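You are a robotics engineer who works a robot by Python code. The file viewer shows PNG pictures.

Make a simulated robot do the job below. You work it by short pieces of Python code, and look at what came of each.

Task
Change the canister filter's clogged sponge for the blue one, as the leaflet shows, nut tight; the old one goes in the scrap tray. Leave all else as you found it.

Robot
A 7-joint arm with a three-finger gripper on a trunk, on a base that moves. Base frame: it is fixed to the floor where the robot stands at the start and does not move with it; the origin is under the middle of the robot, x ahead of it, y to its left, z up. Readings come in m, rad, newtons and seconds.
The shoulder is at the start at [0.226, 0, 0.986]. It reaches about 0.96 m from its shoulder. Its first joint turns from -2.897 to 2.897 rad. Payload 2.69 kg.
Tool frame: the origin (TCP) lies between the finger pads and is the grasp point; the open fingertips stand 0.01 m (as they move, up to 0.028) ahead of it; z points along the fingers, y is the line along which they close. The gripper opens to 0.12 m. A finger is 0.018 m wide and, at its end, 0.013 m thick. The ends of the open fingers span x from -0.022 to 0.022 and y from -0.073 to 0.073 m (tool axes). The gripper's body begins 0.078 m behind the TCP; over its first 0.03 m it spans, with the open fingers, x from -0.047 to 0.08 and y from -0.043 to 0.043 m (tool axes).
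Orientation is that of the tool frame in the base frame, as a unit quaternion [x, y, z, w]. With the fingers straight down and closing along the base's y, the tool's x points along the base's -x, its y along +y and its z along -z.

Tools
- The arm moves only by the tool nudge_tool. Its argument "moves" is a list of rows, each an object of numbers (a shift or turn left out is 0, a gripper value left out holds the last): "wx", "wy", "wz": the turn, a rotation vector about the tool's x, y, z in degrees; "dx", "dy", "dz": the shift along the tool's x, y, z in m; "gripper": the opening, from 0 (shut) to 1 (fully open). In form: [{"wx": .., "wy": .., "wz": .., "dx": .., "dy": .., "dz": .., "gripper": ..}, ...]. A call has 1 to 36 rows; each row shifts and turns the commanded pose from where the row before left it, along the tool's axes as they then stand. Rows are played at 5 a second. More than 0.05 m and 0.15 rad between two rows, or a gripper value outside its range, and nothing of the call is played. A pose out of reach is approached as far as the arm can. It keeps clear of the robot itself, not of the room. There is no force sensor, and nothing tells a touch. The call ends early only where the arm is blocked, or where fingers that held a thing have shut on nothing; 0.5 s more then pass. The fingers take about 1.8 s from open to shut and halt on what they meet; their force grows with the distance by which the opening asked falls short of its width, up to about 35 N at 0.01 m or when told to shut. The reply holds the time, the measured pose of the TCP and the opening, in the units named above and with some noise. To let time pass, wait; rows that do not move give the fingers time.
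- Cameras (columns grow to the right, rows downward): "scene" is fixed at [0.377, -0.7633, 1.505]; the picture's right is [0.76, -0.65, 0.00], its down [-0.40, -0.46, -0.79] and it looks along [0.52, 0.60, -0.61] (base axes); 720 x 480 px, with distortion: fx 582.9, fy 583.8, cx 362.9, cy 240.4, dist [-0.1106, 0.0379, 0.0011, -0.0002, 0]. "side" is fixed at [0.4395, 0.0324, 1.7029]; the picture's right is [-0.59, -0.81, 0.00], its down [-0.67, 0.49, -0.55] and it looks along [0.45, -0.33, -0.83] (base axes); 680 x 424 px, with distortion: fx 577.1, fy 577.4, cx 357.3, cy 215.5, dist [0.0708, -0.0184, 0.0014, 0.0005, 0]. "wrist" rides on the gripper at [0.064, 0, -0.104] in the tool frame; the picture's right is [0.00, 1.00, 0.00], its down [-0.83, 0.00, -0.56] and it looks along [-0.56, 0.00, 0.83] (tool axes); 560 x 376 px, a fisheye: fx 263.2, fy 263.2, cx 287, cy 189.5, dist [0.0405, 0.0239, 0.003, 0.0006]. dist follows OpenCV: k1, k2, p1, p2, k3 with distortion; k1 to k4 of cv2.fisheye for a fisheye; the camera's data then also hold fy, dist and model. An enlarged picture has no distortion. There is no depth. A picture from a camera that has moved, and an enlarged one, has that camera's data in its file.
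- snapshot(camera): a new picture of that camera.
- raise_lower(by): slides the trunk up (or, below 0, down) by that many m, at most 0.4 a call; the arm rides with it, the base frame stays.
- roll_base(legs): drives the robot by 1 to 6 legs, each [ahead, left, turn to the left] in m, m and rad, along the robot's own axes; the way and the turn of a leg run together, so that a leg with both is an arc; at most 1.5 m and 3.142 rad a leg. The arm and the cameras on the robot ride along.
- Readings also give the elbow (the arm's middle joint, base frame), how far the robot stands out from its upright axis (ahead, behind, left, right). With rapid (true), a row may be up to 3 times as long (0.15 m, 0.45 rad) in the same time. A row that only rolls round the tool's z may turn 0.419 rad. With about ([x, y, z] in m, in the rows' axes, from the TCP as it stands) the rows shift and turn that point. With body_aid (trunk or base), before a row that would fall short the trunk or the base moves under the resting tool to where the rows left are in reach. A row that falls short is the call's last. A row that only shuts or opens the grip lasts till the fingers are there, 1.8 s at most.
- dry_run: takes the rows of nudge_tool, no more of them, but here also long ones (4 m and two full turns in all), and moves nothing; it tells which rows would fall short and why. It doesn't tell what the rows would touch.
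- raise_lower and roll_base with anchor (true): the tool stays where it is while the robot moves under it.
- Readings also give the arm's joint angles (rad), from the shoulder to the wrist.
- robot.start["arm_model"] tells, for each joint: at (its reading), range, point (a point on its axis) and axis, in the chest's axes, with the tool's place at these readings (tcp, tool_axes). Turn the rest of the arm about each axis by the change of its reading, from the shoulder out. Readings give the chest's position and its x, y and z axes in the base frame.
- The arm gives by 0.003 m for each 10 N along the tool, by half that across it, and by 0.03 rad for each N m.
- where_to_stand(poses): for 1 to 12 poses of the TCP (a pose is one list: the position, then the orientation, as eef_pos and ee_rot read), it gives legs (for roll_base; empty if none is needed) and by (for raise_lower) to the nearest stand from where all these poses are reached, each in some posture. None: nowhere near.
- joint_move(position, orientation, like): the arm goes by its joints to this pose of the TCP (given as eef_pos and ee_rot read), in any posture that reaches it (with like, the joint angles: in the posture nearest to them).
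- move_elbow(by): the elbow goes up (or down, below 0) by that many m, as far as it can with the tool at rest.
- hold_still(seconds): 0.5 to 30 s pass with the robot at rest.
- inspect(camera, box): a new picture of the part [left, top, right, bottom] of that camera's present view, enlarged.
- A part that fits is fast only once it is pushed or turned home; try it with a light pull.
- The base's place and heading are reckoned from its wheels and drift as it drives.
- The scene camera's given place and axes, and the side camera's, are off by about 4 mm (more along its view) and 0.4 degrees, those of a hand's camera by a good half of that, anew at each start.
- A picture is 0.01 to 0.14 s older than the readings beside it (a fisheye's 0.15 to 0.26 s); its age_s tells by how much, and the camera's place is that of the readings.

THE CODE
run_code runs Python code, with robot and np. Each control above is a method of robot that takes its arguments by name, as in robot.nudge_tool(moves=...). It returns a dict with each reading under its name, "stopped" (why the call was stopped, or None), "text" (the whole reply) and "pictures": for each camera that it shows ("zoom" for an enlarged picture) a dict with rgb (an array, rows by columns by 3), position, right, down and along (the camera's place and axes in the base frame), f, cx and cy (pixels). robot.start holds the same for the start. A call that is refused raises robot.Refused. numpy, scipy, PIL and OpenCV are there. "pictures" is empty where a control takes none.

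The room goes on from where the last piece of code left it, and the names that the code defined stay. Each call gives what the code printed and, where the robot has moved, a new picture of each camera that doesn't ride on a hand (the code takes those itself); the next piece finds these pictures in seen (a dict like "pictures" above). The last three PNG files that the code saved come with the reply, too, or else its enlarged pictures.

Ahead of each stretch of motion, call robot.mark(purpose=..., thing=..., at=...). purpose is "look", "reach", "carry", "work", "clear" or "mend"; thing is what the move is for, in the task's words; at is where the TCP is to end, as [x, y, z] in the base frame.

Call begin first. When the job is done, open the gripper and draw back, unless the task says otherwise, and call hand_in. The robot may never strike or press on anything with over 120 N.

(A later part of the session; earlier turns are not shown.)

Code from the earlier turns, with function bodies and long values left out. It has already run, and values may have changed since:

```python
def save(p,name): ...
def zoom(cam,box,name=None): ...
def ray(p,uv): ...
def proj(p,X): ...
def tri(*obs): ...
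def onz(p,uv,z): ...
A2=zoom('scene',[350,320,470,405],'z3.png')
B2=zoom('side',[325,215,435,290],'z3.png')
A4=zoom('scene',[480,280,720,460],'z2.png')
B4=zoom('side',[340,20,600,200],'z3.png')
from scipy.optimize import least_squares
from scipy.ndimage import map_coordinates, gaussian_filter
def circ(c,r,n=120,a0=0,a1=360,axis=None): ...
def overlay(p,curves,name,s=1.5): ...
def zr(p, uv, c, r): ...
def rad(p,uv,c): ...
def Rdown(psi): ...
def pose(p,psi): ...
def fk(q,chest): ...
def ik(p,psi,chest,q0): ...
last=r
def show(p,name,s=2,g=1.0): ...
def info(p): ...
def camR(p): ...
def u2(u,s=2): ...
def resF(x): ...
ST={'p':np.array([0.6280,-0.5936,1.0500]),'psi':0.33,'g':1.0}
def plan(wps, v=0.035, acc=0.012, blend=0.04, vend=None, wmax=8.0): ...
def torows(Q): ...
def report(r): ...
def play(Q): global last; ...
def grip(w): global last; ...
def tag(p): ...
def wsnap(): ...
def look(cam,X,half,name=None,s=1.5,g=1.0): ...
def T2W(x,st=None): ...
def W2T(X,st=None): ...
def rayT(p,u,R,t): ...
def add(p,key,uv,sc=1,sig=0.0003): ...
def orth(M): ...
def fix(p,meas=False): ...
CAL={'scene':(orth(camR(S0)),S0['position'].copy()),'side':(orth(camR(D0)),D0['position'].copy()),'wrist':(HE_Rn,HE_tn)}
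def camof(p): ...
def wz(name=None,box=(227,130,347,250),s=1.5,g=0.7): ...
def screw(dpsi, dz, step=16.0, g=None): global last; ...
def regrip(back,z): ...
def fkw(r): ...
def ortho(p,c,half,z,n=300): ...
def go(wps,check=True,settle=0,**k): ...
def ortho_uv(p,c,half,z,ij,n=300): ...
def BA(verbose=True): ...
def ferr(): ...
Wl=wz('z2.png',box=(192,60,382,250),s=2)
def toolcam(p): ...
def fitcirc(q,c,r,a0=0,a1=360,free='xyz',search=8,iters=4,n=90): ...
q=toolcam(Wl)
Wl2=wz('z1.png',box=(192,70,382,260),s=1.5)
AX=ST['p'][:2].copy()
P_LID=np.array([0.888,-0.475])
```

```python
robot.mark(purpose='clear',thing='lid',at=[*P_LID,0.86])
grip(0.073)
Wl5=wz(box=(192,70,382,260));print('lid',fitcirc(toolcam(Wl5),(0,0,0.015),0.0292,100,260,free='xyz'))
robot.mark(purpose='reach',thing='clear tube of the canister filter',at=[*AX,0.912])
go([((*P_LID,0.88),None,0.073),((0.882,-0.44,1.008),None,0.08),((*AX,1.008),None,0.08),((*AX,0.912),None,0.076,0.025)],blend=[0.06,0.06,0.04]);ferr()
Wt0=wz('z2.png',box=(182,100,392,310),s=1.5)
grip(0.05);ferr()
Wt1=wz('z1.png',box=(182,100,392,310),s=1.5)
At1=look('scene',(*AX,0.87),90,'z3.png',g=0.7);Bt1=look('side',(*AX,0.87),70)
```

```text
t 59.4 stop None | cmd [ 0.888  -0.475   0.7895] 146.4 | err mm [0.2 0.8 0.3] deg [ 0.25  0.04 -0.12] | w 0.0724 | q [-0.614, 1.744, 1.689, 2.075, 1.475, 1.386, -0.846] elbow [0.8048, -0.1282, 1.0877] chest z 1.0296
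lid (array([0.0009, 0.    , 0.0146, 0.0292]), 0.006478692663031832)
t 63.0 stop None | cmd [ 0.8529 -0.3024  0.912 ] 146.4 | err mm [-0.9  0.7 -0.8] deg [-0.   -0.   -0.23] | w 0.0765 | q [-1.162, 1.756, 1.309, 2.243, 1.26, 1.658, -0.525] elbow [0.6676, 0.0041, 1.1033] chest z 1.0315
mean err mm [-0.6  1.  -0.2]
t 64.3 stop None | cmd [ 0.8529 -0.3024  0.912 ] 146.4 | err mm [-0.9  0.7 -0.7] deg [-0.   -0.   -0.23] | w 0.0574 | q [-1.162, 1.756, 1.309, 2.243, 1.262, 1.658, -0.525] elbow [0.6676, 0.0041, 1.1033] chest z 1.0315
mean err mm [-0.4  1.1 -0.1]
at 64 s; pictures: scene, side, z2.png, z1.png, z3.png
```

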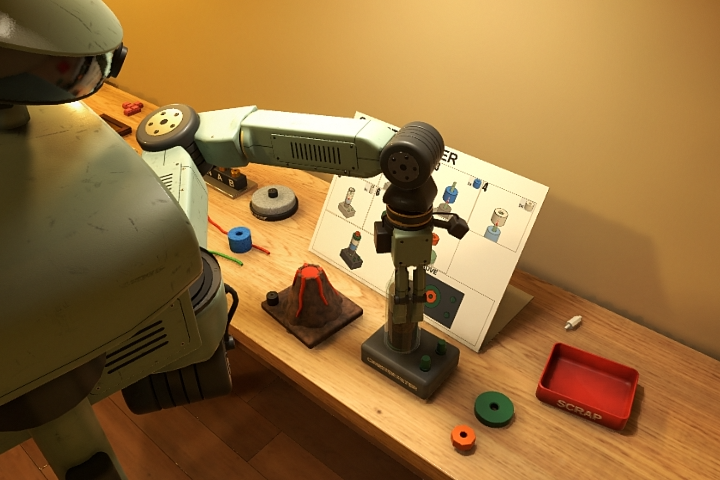

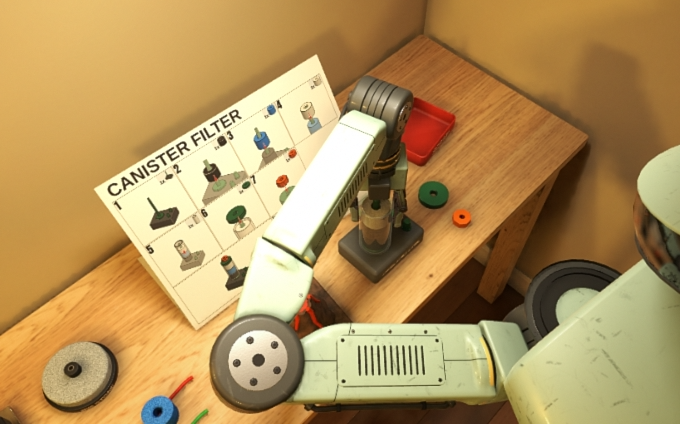

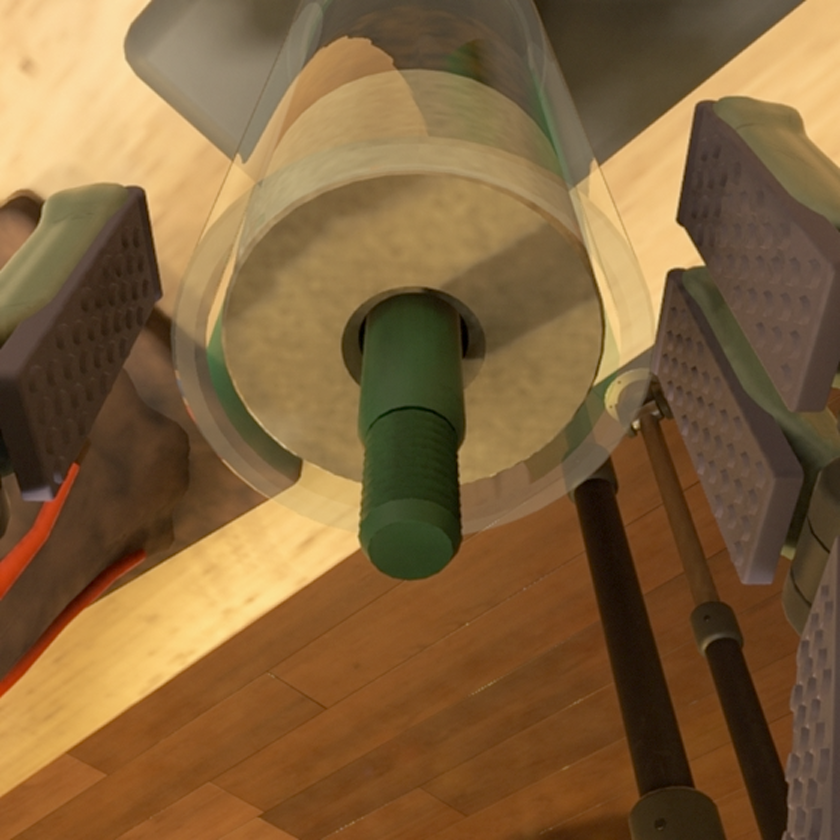

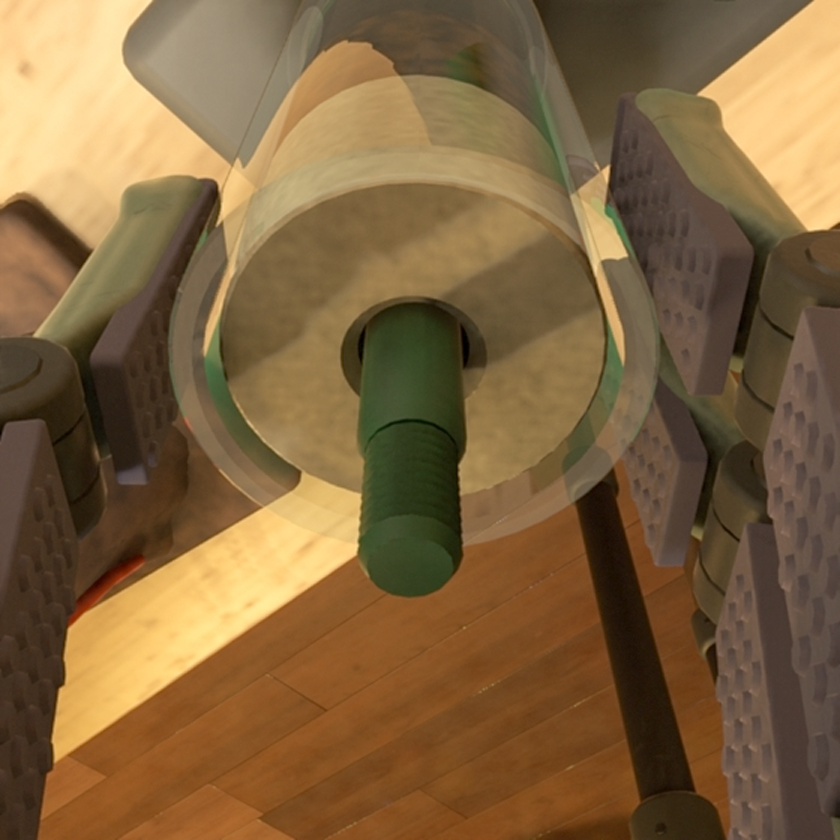

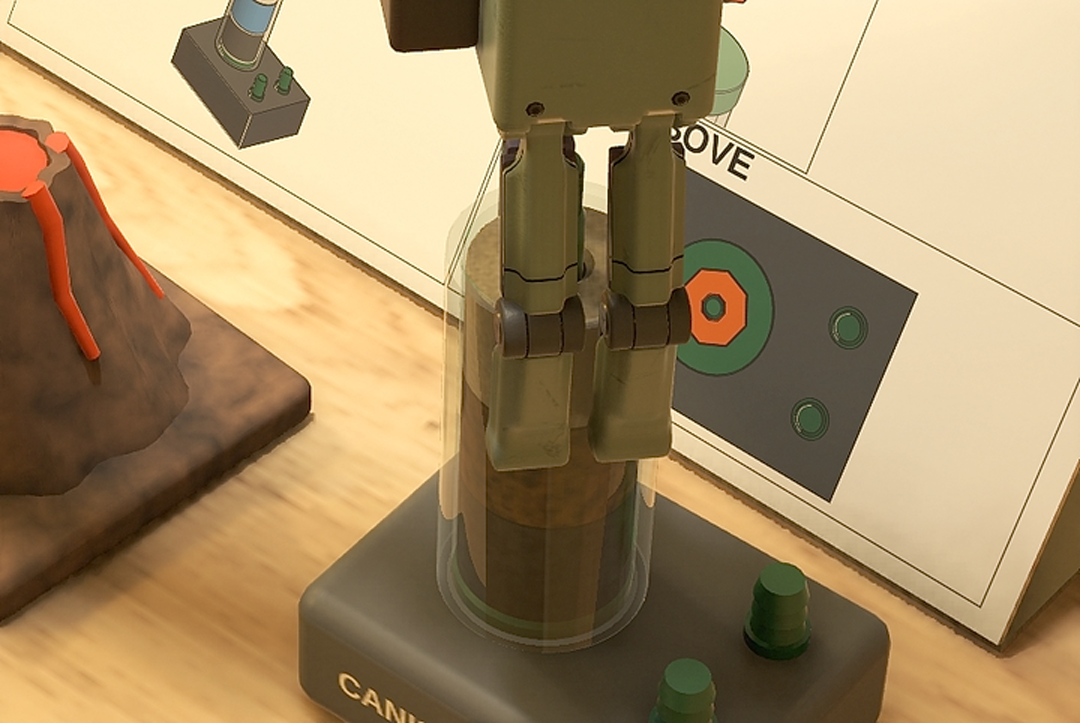

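```python
G_TUBE=dict(ST);P_TUBE=np.array([0.875,-0.70])
Wt1f=wsnap();Wt1w=wz(box=(187,40,387,240))
robot.mark(purpose='carry',thing='clear tube',at=[*P_TUBE,0.869])
go([((*AX,0.925),None,None,0.006),((*AX,1.08),None,None,0.022)],acc=0.006,blend=0.003,settle=1);ferr()
Wt2=wz('z1.png',box=(187,40,387,240),s=1.5)
At2=look('scene',(*AX,0.95),90,'z3.png',g=0.7);Bt2=look('side',(*AX,0.95),70,'z2.png')
```

```text
t 67.0 stop None | cmd [ 0.8529 -0.3024  1.08  ] 146.4 | err mm [-0.1  1.4  0.5] deg [-0.   -0.   -0.23] | w 0.0574 | q [-1.121, 1.958, 1.004, 1.967, 0.963, 1.892, -0.468] elbow [0.6637, -0.0257, 1.1822] chest z 1.0307
mean err mm [-0.2  1.2  0.5]
at 67 s; pictures: scene, side, z1.png, z3.png, z2.png
```

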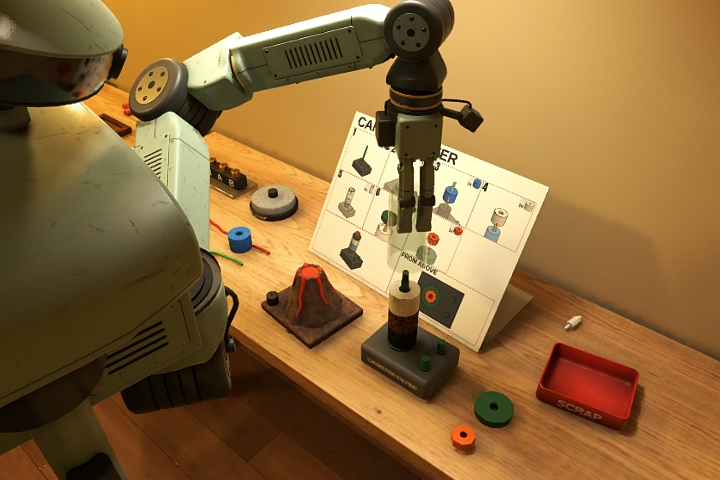

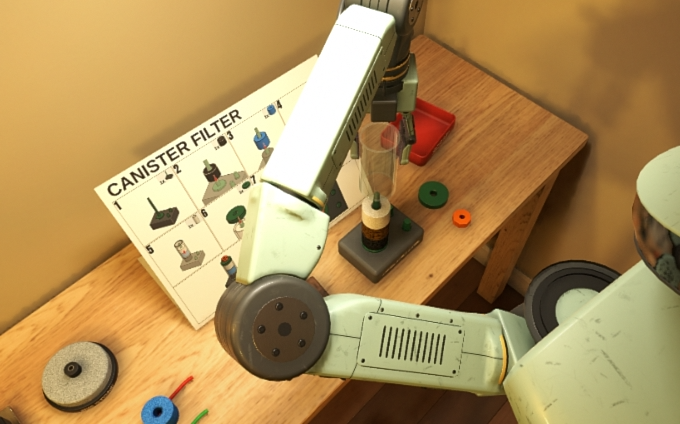

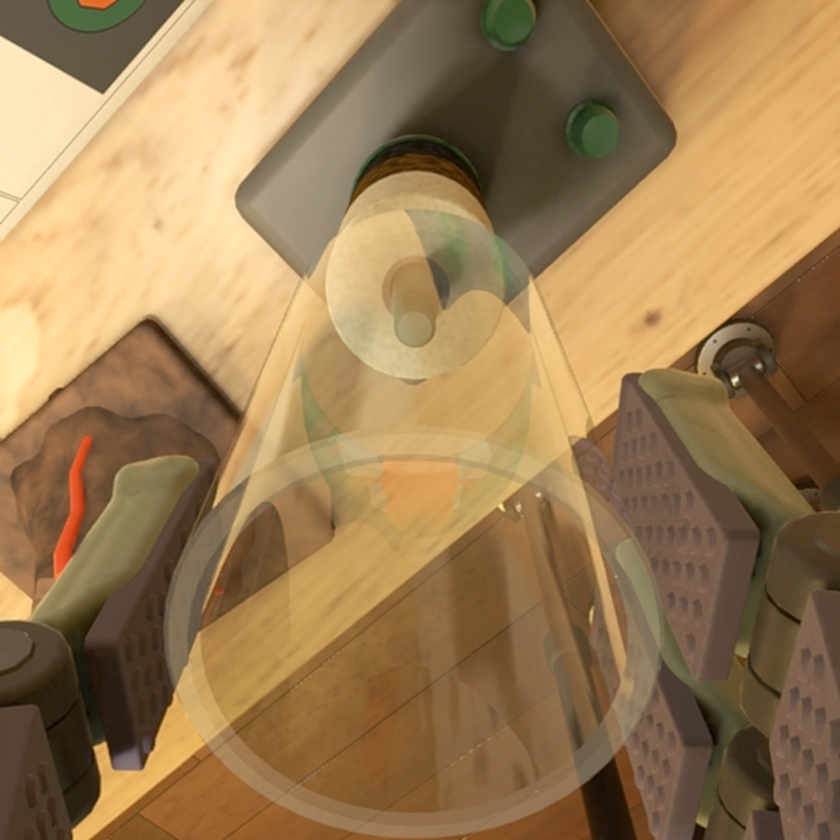

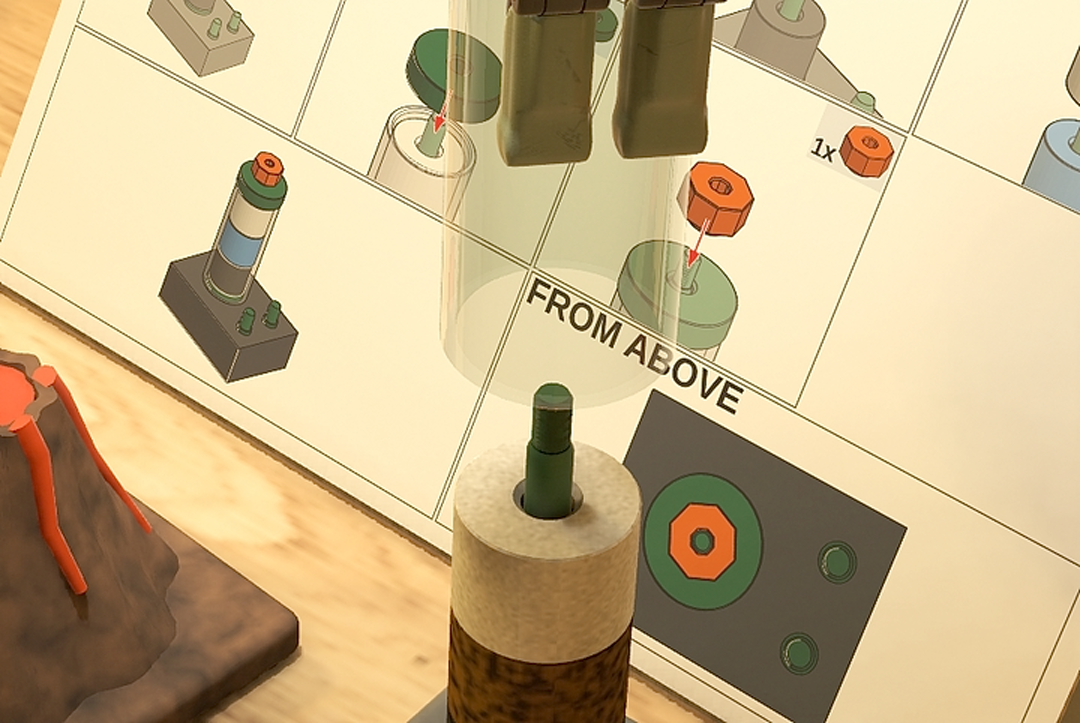

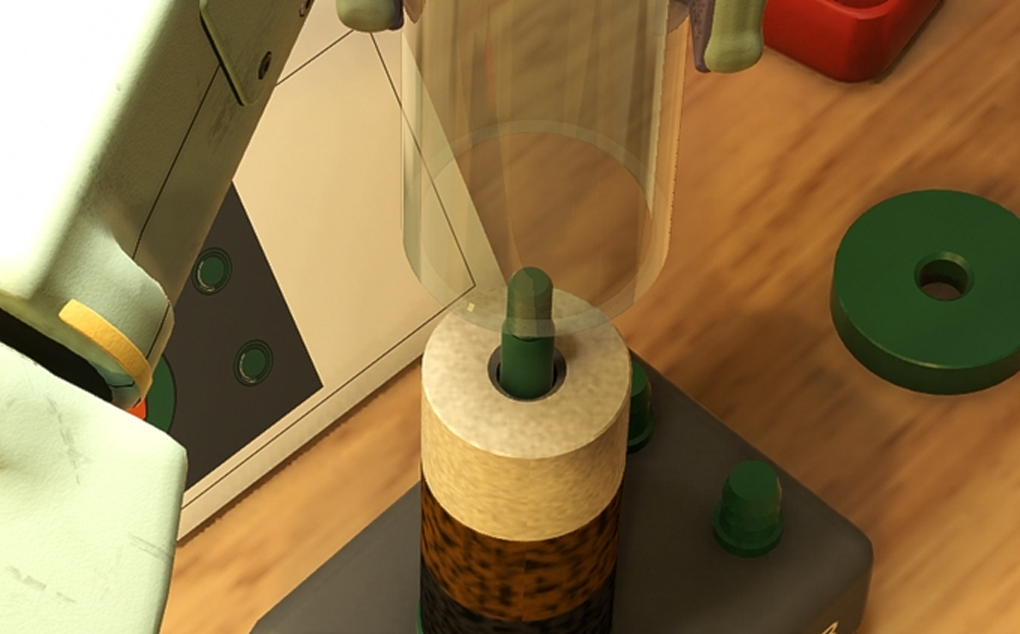

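```python
c=np.array([0.8527,-0.3026,0])
zb=[zr(fix(A2),(314,191),c,0.0287),zr(fix(B2),(306,222),c,0.0287)];print('tube bottom',zb)
for nm,a,b in [('brown bottom',(316,73),(310,139)),('black bottom',(314,163),(308,199))]:print(nm,zr(fix(A2),a,c,0.0237),zr(fix(B2),b,c,0.0237))
print('white bottom',zr(fix(At2),u2((540,663),1.5),c,0.0237),zr(fix(Bt2),u2((522,541),1.5),c,0.0237),'top',zr(fix(At2),u2((543,558),1.5),c,0.0237),zr(fix(Bt2),u2((524,458),1.5),c,0.0237))
print('rod top',tri((fix(At2),u2((553,393),1.5)),(fix(Bt2),u2((531,281),1.5)),(fix(Wt1),u2((410,570),1.5))))
P_TUBE=np.array([0.875,-0.71]);zt=0.912-(np.mean(zb)-0.761);print(zt)
robot.mark(purpose='carry',thing='clear tube',at=[*P_TUBE,zt])
go([((0.862,-0.45,1.08),None,None),((*P_TUBE,0.99),None,None),((*P_TUBE,zt+0.014),None,None),((*P_TUBE,zt-0.001),None,None,0.005)],blend=[0.1,0.07,0.004],vend=0.001);ferr()
Wt3=wz('z1.png',box=(187,40,387,240),s=1.5)
look('side',(*P_TUBE,0.80),55,'z3.png',g=0.7);
```

```text
tube bottom [np.float64(0.8038079626687017), np.float64(0.8046849628623499)]
brown bottom 0.8466025874894887 0.8474710356322814
black bottom 0.8099979794561116 0.810592179027496
white bottom 0.8821423520057998 0.8817047305575155 top 0.9183281242756158 0.9168357915121765
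rod top (array([ 0.8524, -0.3024,  0.9522]), [0.00015575720733207262, 6.755427836683987e-05, 0.00016018089066310428])
0.8687535372344742
t 71.3 stop None | cmd [ 0.875  -0.71    0.8678] 146.4 | err mm [-2.   0.4  0.1] deg [-0.   -0.    0.14] | w 0.0574 | q [0.03, 1.84, 1.656, 1.576, 1.302, 1.487, -0.988] elbow [0.843, -0.3467, 1.1221] chest z 1.0306
mean err mm [-1.4  0.5 -0.1]
at 71 s; pictures: scene, side, z1.png, z3.png
```

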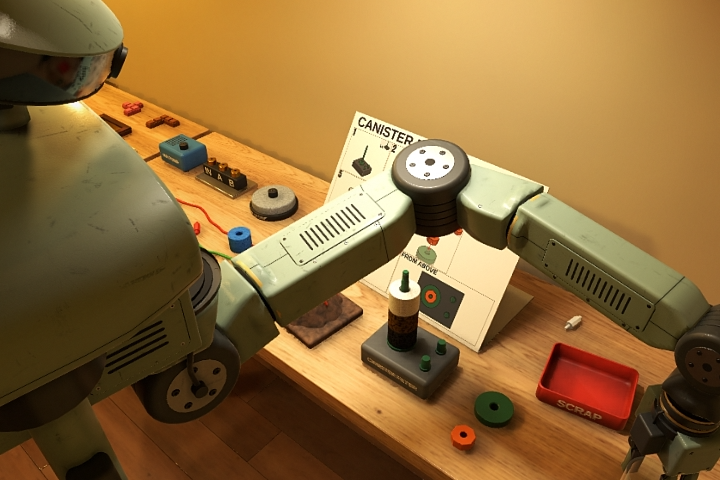

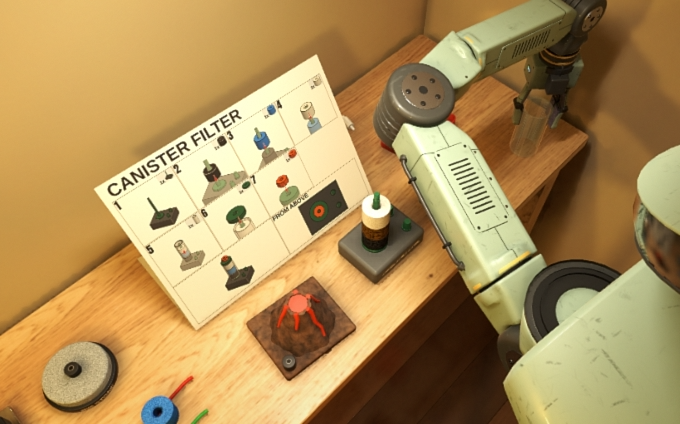

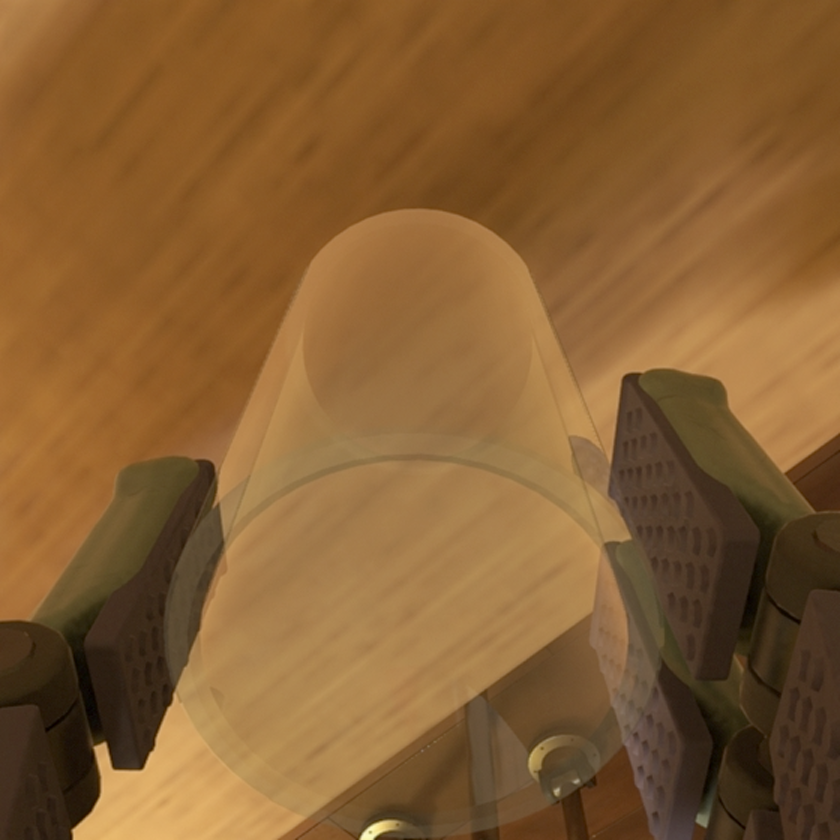

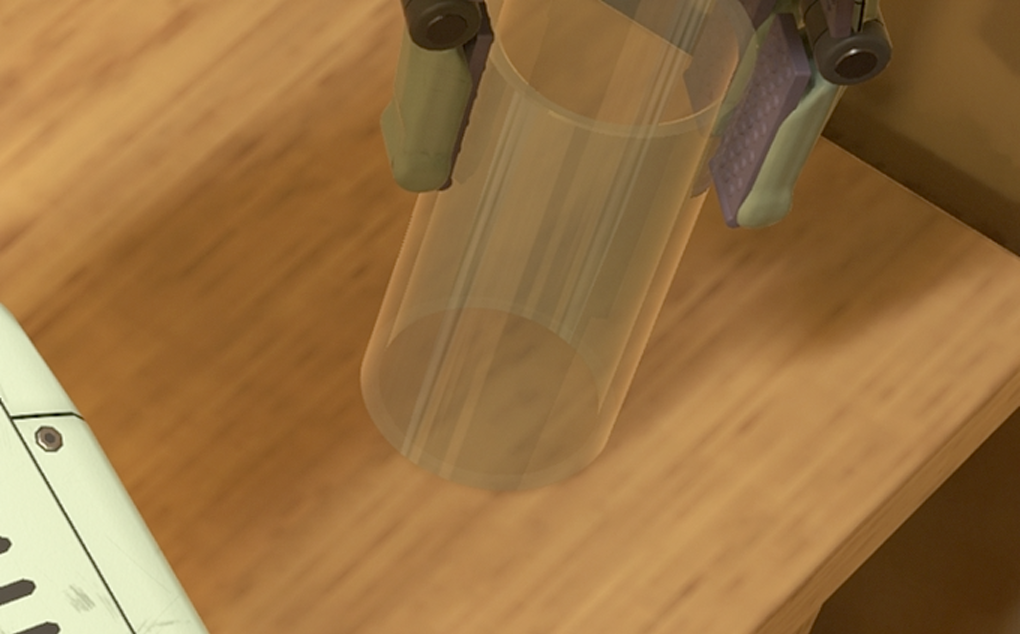

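```python
go([((*P_TUBE,ST['p'][2]-0.002),None,None)],v=0.002);ferr()
```

```text
t 71.8 stop None | cmd [ 0.875  -0.71    0.8658] 146.4 | err mm [-1.7  0.5  1.8] deg [-0.   -0.    0.14] | w 0.0574 | q [0.028, 1.84, 1.656, 1.576, 1.302, 1.487, -0.988] elbow [0.8438, -0.3474, 1.1217] chest z 1.0307
mean err mm [-0.9  0.9  1.8]
at 72 s; pictures: scene, side
```

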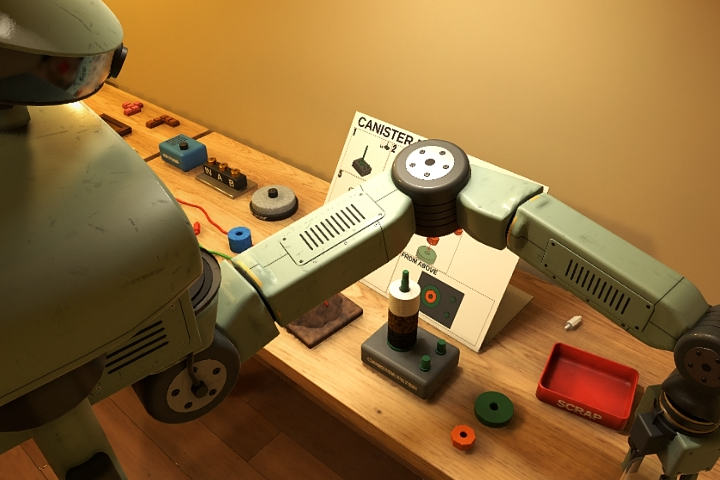

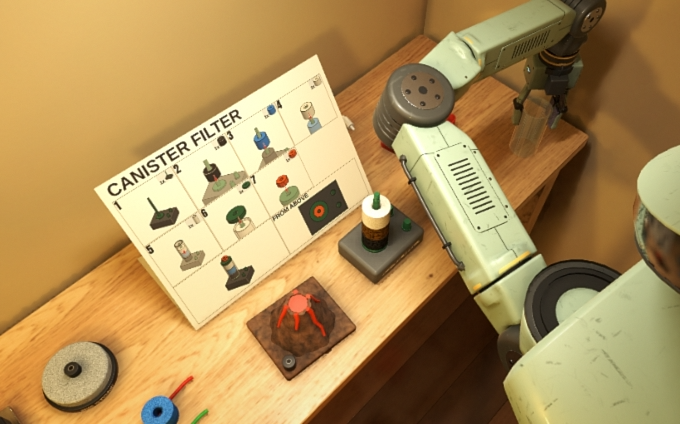

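```python
Z_TUBE=0.8677
robot.mark(purpose='clear',thing='clear tube',at=[*P_TUBE,0.94])
grip(0.08);ferr()
Wt4=wz('z2.png',box=(187,40,387,240))
robot.mark(purpose='reach',thing='white filter ring',at=[*AX,0.915])
go([((*P_TUBE,0.975),None,0.08),((*AX,1.025),None,0.066),((*AX,0.915),None,0.064,0.025)],blend=[0.06,0.055]);ferr()
grip(0.040);ferr()
Ww1=wz('z1.png',box=(182,80,392,290),s=1.5)
Bw1=look('side',(*AX,0.9),55,'z3.png')
print('white',fitcirc(toolcam(Ww1),(0,0,-0.003),0.0236,120,240,free='xy'))
```

```text
t 72.6 stop None | cmd [ 0.875  -0.71    0.8658] 146.4 | err mm [-1.3  0.  -0.8] deg [0.03 0.11 0.14] | w 0.0797 | q [0.028, 1.838, 1.658, 1.576, 1.302, 1.485, -0.988] elbow [0.8438, -0.3474, 1.1217] chest z 1.0307
mean err mm [-0.7  0.7 -0.3]
t 77.0 stop None | cmd [ 0.8529 -0.3024  0.915 ] 146.4 | err mm [-0.6  0.8  0.6] deg [ 0.18  0.19 -0.23] | w 0.0658 | q [-1.157, 1.756, 1.3, 2.239, 1.257, 1.669, -0.527] elbow [0.6664, 0.0052, 1.1049] chest z 1.031
mean err mm [-0.3  0.9  0.4]
t 78.0 stop None | cmd [ 0.8529 -0.3024  0.915 ] 146.4 | err mm [-0.6  0.8  0.8] deg [ 0.18  0.19 -0.23] | w 0.0459 | q [-1.157, 1.756, 1.299, 2.239, 1.255, 1.669, -0.527] elbow [0.6664, 0.0052, 1.1049] chest z 1.031
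mean err mm [-0.4  0.7  0.7]
white (array([ 0.0005, -0.0003, -0.003 ,  0.0236]), 0.12284597165757201)
at 78 s; pictures: scene, side, z2.png, z1.png, z3.png
```

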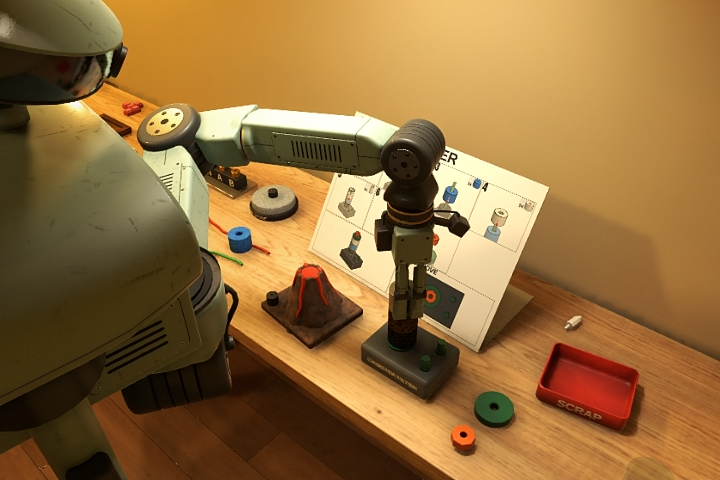

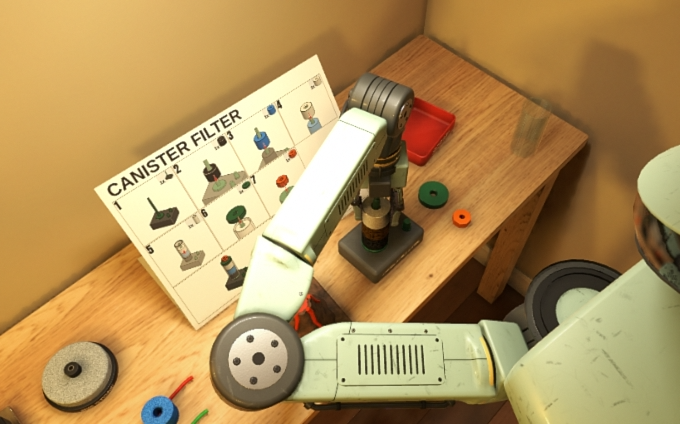

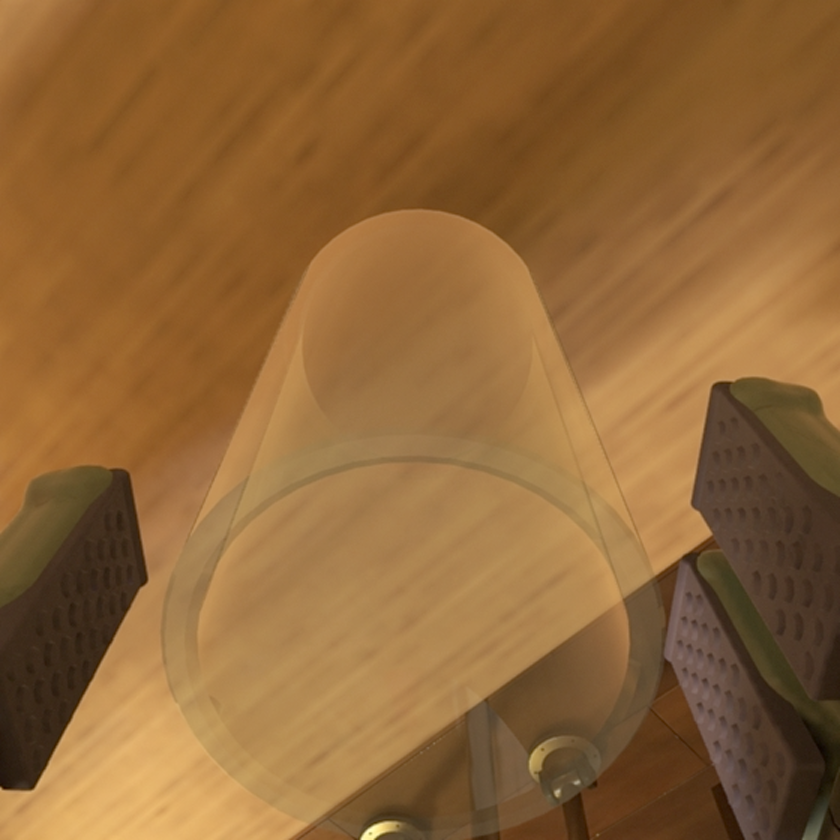

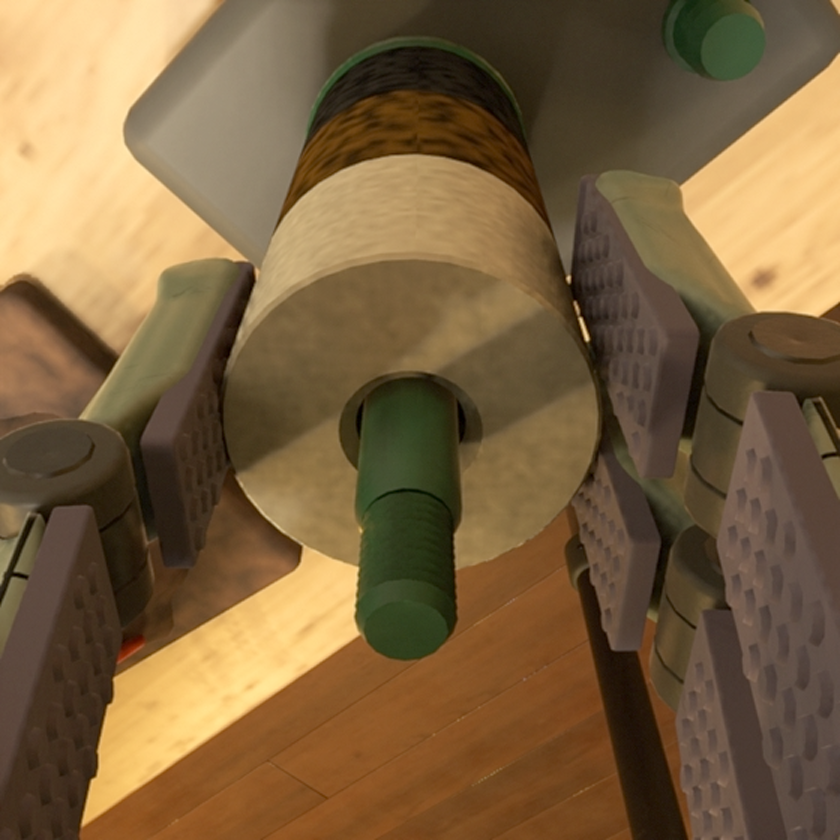

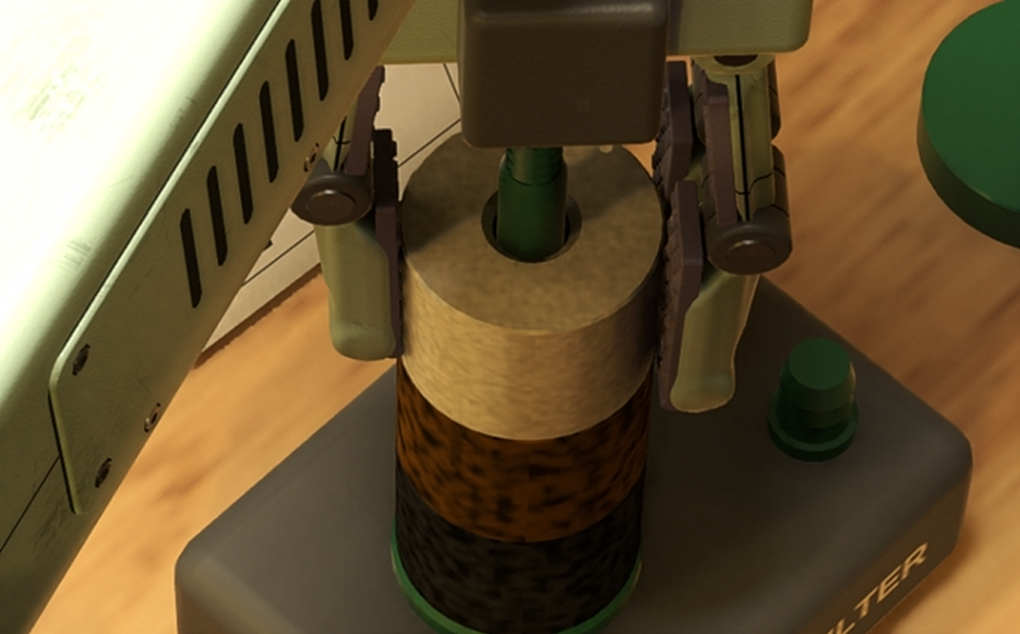

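```python
P_WH=np.array([0.835,-0.572])
robot.mark(purpose='carry',thing='white filter ring',at=[*P_WH,0.794])
go([((*AX,0.925),None,None,0.006),((*AX,1.0),None,None,0.02)],acc=0.006,blend=0.003,settle=1);ferr()
Ww2=wz('z1.png',box=(182,80,392,290),s=1.5);Bw2=look('side',(*AX,0.96),55,'z2.png');Aw2=look('scene',(*AX,0.96),55)
assert 0.043<last['gripper_width']<0.049 and abs(last['eef_pos'][2]-1.0)<0.003
go([((0.842,-0.51,0.998),None,None),((*P_WH,0.92),None,None),((*P_WH,0.808),None,None),((*P_WH,0.793),None,None,0.006)],blend=[0.07,0.045,0.004],vend=0.001);ferr()
Ww3=wz('z3.png',box=(182,80,392,290),s=1.5)
```

```text
t 79.9 stop None | cmd [ 0.8529 -0.3024  1.    ] 146.4 | err mm [0.3 2.5 0.8] deg [ 0.18  0.19 -0.23] | w 0.0459 | q [-1.148, 1.859, 1.129, 2.124, 1.086, 1.777, -0.497] elbow [0.6628, -0.009, 1.1454] chest z 1.031
mean err mm [0.2 2.1 0.6]
t 83.7 stop None | cmd [ 0.835 -0.572  0.793] 146.4 | err mm [-1.4  1.1  0.6] deg [-0.   -0.   -0.01] | w 0.0459 | q [-0.354, 1.723, 1.669, 2.065, 1.482, 1.414, -1.101] elbow [0.839, -0.2148, 1.0818] chest z 1.0306
mean err mm [-1.3  1.1  0.2]
at 84 s; pictures: scene, side, z1.png, z2.png, z3.png
```

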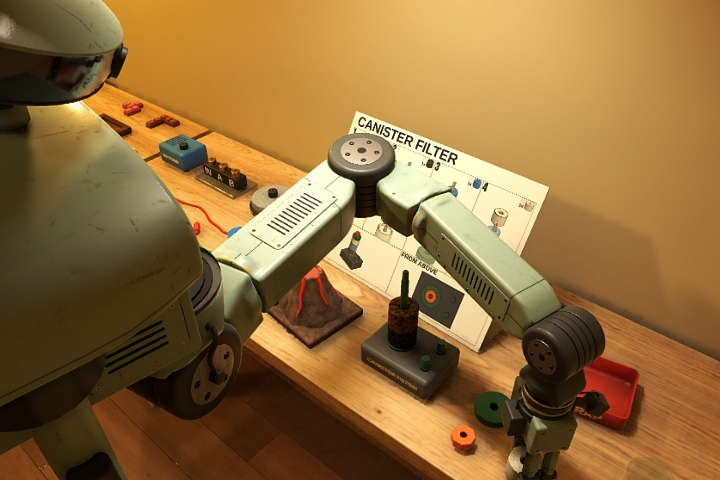

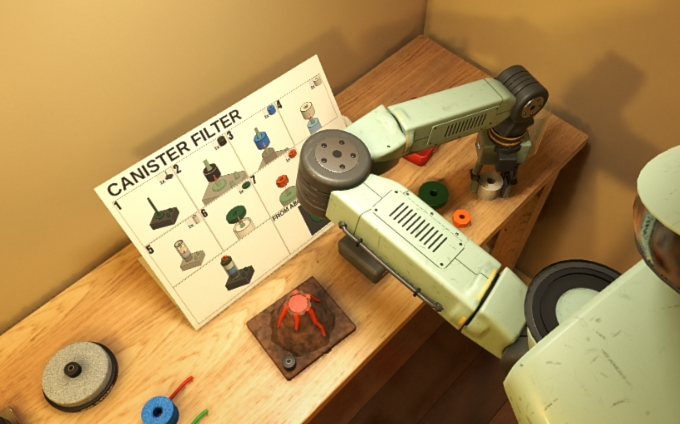

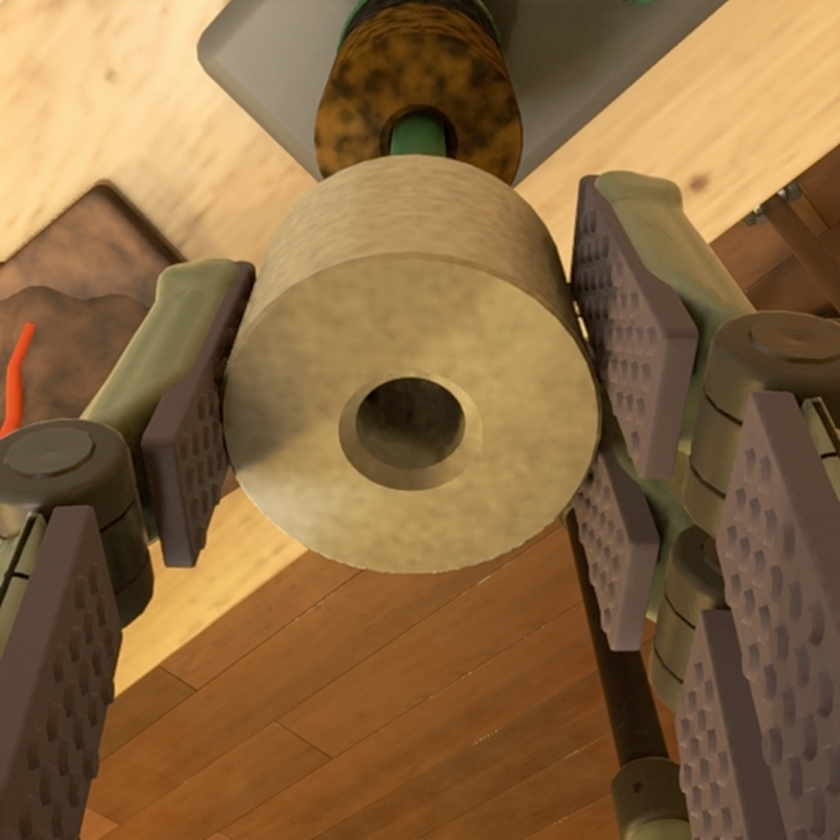

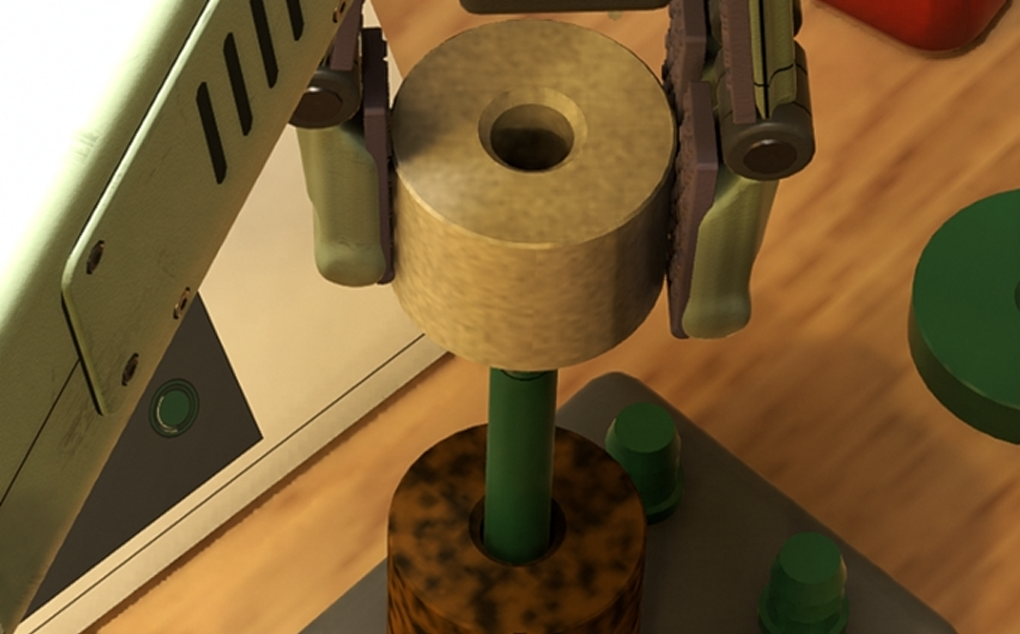

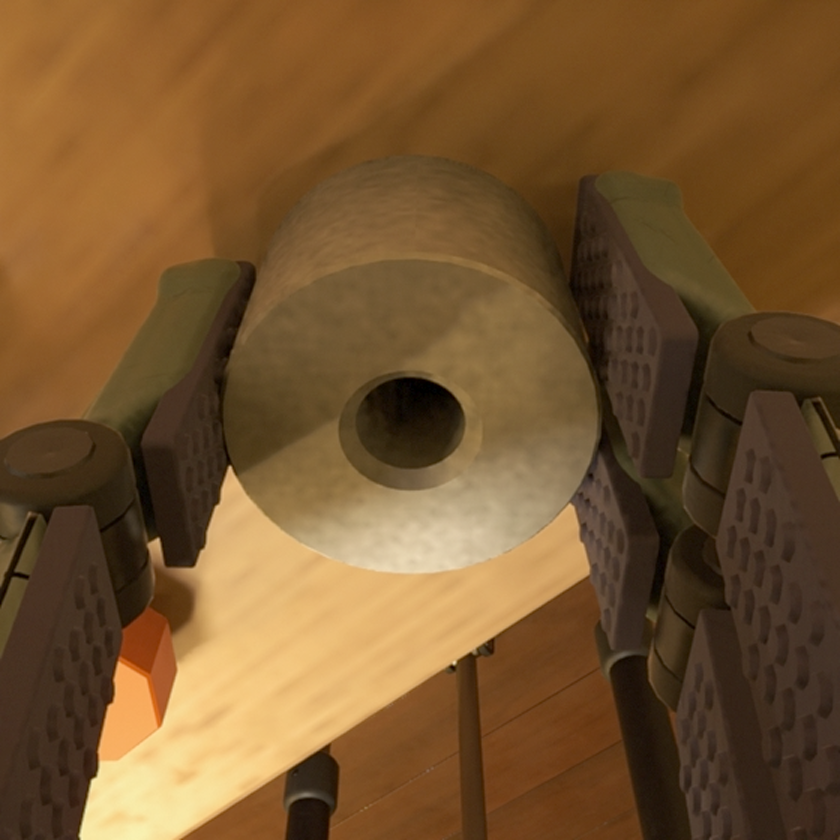

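```python
robot.mark(purpose='clear',thing='white filter ring',at=[*P_WH,0.86])
grip(0.064);ferr()
Ww4=wz('z2.png',box=(182,80,392,290),s=1.5)
robot.mark(purpose='reach',thing='clogged sponge',at=[*AX,0.886])
go([((*P_WH,0.89),None,None),((0.843,-0.45,1.012),None,None),((*AX,1.015),None,None),((*AX,0.886),None,None,0.025)],blend=[0.06,0.07,0.045]);ferr()
grip(0.040);ferr()
Wb1=wz('z1.png',box=(182,80,392,290),s=1.5)
# tray rim in the calibrated cameras
Atr=look('scene',(1.03,-0.555,0.78),70,'z3.png')
```

```text
t 84.5 stop None | cmd [ 0.835 -0.572  0.793] 146.4 | err mm [-1.4  1.2  0.6] deg [-0.03 -0.11 -0.01] | w 0.0635 | q [-0.354, 1.723, 1.669, 2.065, 1.484, 1.414, -1.101] elbow [0.839, -0.2148, 1.0818] chest z 1.0306
mean err mm [-1.1  1.1  0.2]
t 88.7 stop None | cmd [ 0.8529 -0.3024  0.886 ] 146.4 | err mm [-1.   0.9  1.2] deg [-0.   -0.   -0.01] | w 0.0635 | q [-1.168, 1.733, 1.368, 2.271, 1.318, 1.618, -0.531] elbow [0.6646, 0.0064, 1.0957] chest z 1.0307
mean err mm [-0.9  1.1  0.9]
t 89.4 stop None | cmd [ 0.8529 -0.3024  0.886 ] 146.4 | err mm [-1.   1.   1.1] deg [-0.   -0.   -0.01] | w 0.0465 | q [-1.168, 1.733, 1.368, 2.271, 1.318, 1.618, -0.531] elbow [0.6646, 0.0064, 1.0957] chest z 1.0306
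mean err mm [-0.9  1.1  0.8]
at 89 s; pictures: scene, side, z2.png, z1.png, z3.png
```

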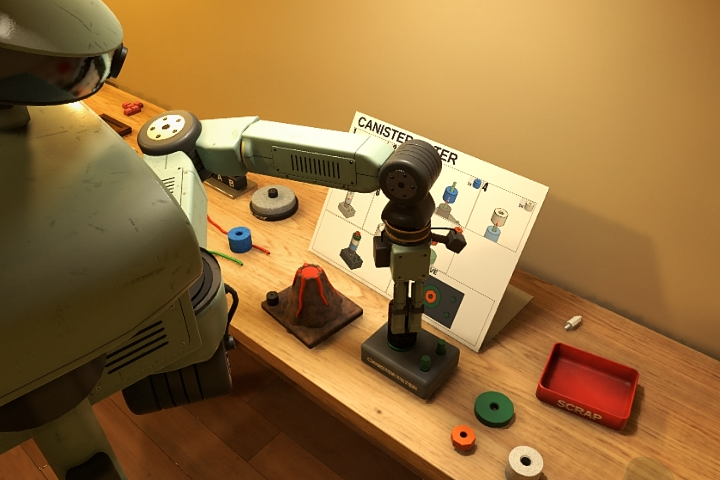

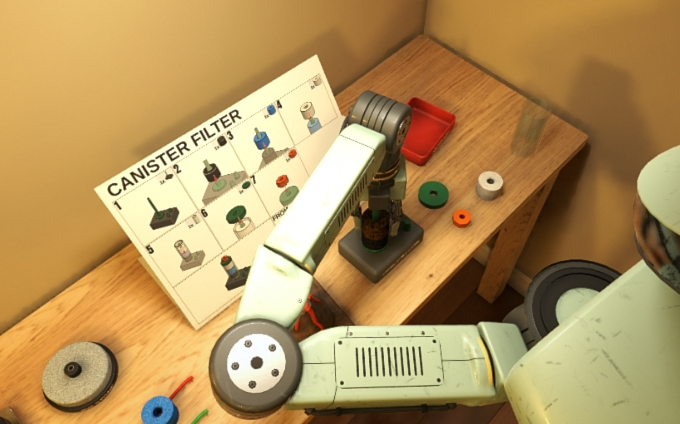

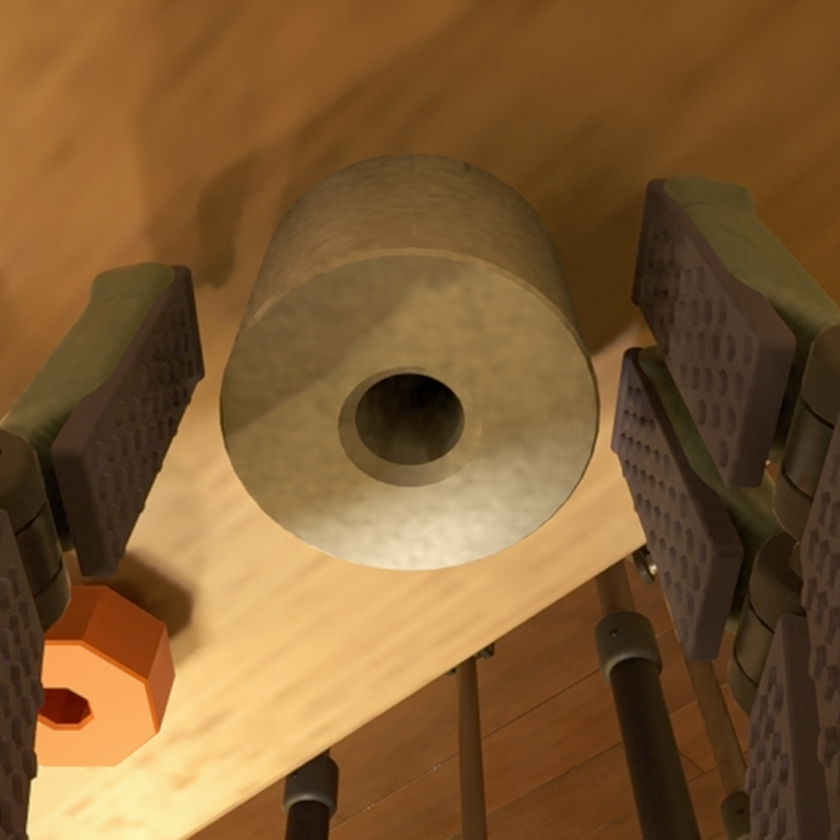

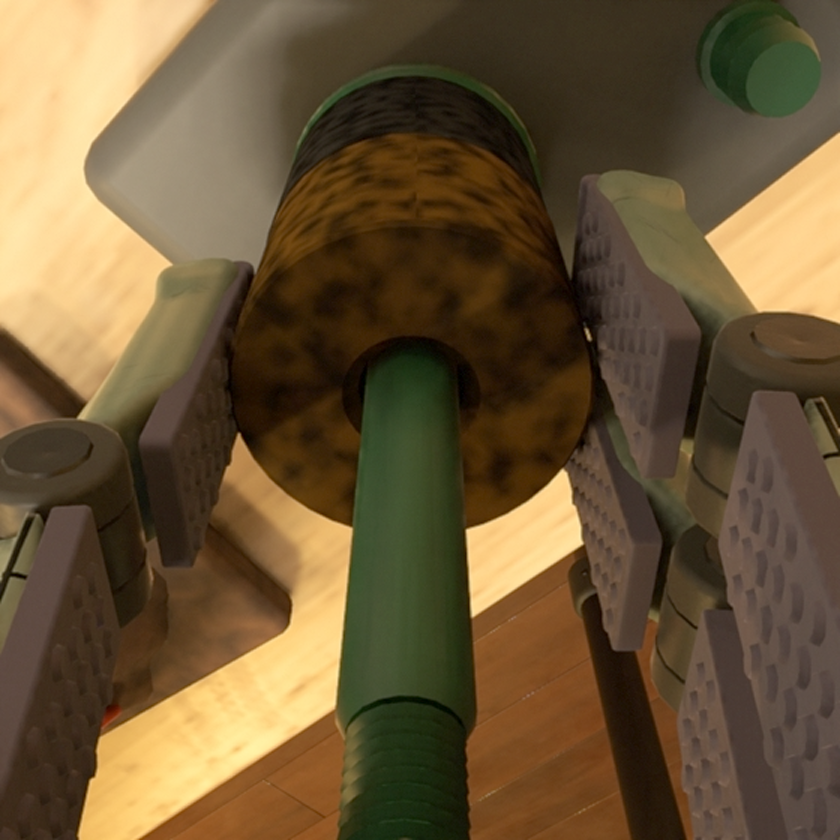

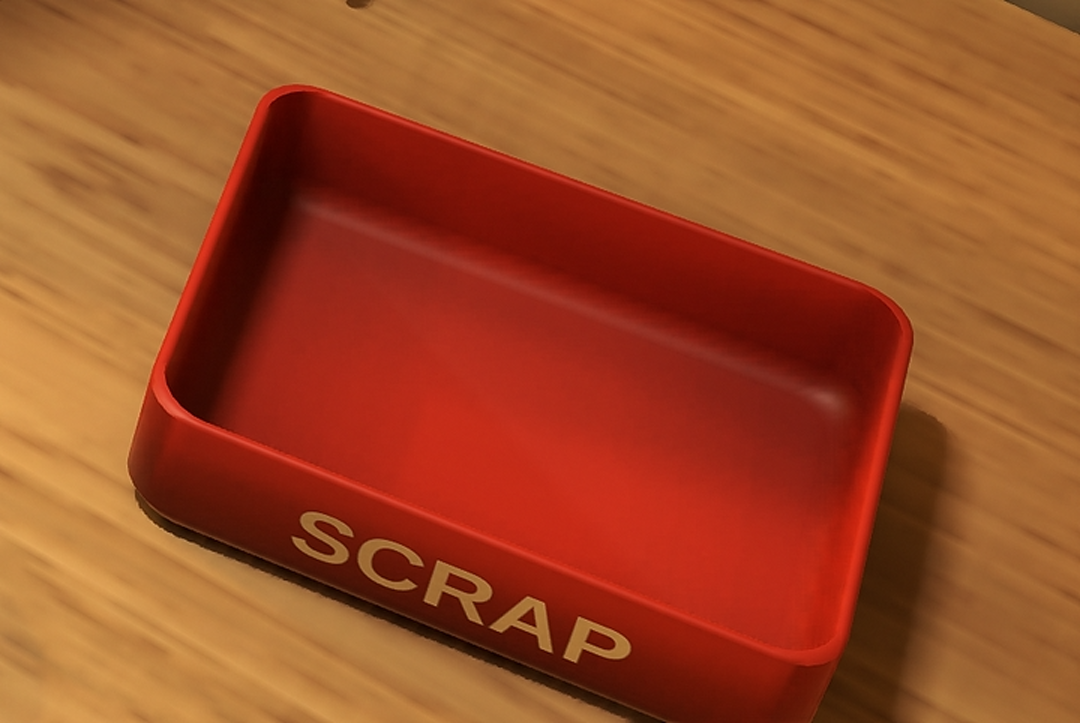

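```python
C=np.array([tri((fix(A4),a),(fix(B4),b))[0] for a,b in [((240,162),(133,266)),((460,238),(211,181)),((434,362),(308,224)),((196,270),(236,321))]]);print(C)
C2=np.array([onz(fix(Atr),u2(u,1.5),0.797) for u in [(275,88),(908,308),(835,660),(155,400)]]);print(C2,C2.mean(0))
P_TR=C2.mean(0)[:2]
robot.mark(purpose='carry',thing='clogged sponge to the scrap tray',at=[*P_TR,0.805])
go([((*AX,0.896),None,None,0.006),((*AX,1.005),None,None,0.02)],acc=0.006,blend=0.003,settle=1);ferr()
Wb2=wz('z1.png',box=(182,60,392,270),s=1.5);Bb2=look('side',(*AX,0.96),55);Ab2=look('scene',(*AX,0.96),55)
assert 0.043<last['gripper_width']<0.049 and abs(last['eef_pos'][2]-1.005)<0.003
go([((0.985,-0.51,1.0),182,None),((*P_TR,0.92),195,None),((*P_TR,0.82),None,None),((*P_TR,0.806),None,None,0.006)],blend=[0.07,0.045,0.004],vend=0.001);ferr()
Wb3=wz('z2.png',box=(137,20,437,320),s=1.5);look('scene',(1.03,-0.555,0.78),70,'z3.png');
```

```text
[[ 1.0522 -0.47    0.7959]
 [ 1.0983 -0.5939  0.7936]
 [ 1.0042 -0.63    0.7939]
 [ 0.9537 -0.5045  0.7971]]
[[ 1.0467 -0.4697  0.797 ]
 [ 1.0956 -0.595   0.797 ]
 [ 1.0014 -0.6307  0.797 ]
 [ 0.9528 -0.5049  0.797 ]] [ 1.0241 -0.5501  0.797 ]
t 91.5 stop None | cmd [ 0.8529 -0.3024  1.005 ] 146.4 | err mm [-1.9  0.3 -0.3] deg [-0.   -0.   -0.01] | w 0.0462 | q [-1.154, 1.876, 1.122, 2.119, 1.07, 1.77, -0.49] elbow [0.6581, -0.0065, 1.1516] chest z 1.0307
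mean err mm [-1.3  0.6  0.1]
t 95.5 stop None | cmd [ 1.0241 -0.5501  0.806 ] 195.0 | err mm [0.2 1.3 0.4] deg [-0.1  -0.13 -0.18] | w 0.0462 | q [-0.286, 1.756, 1.752, 1.471, 1.367, 1.41, -1.405] elbow [0.8447, -0.2388, 1.0924] chest z 1.0311
mean err mm [0.2 1.5 0.2]
at 95 s; pictures: scene, side, z1.png, z2.png, z3.png
```

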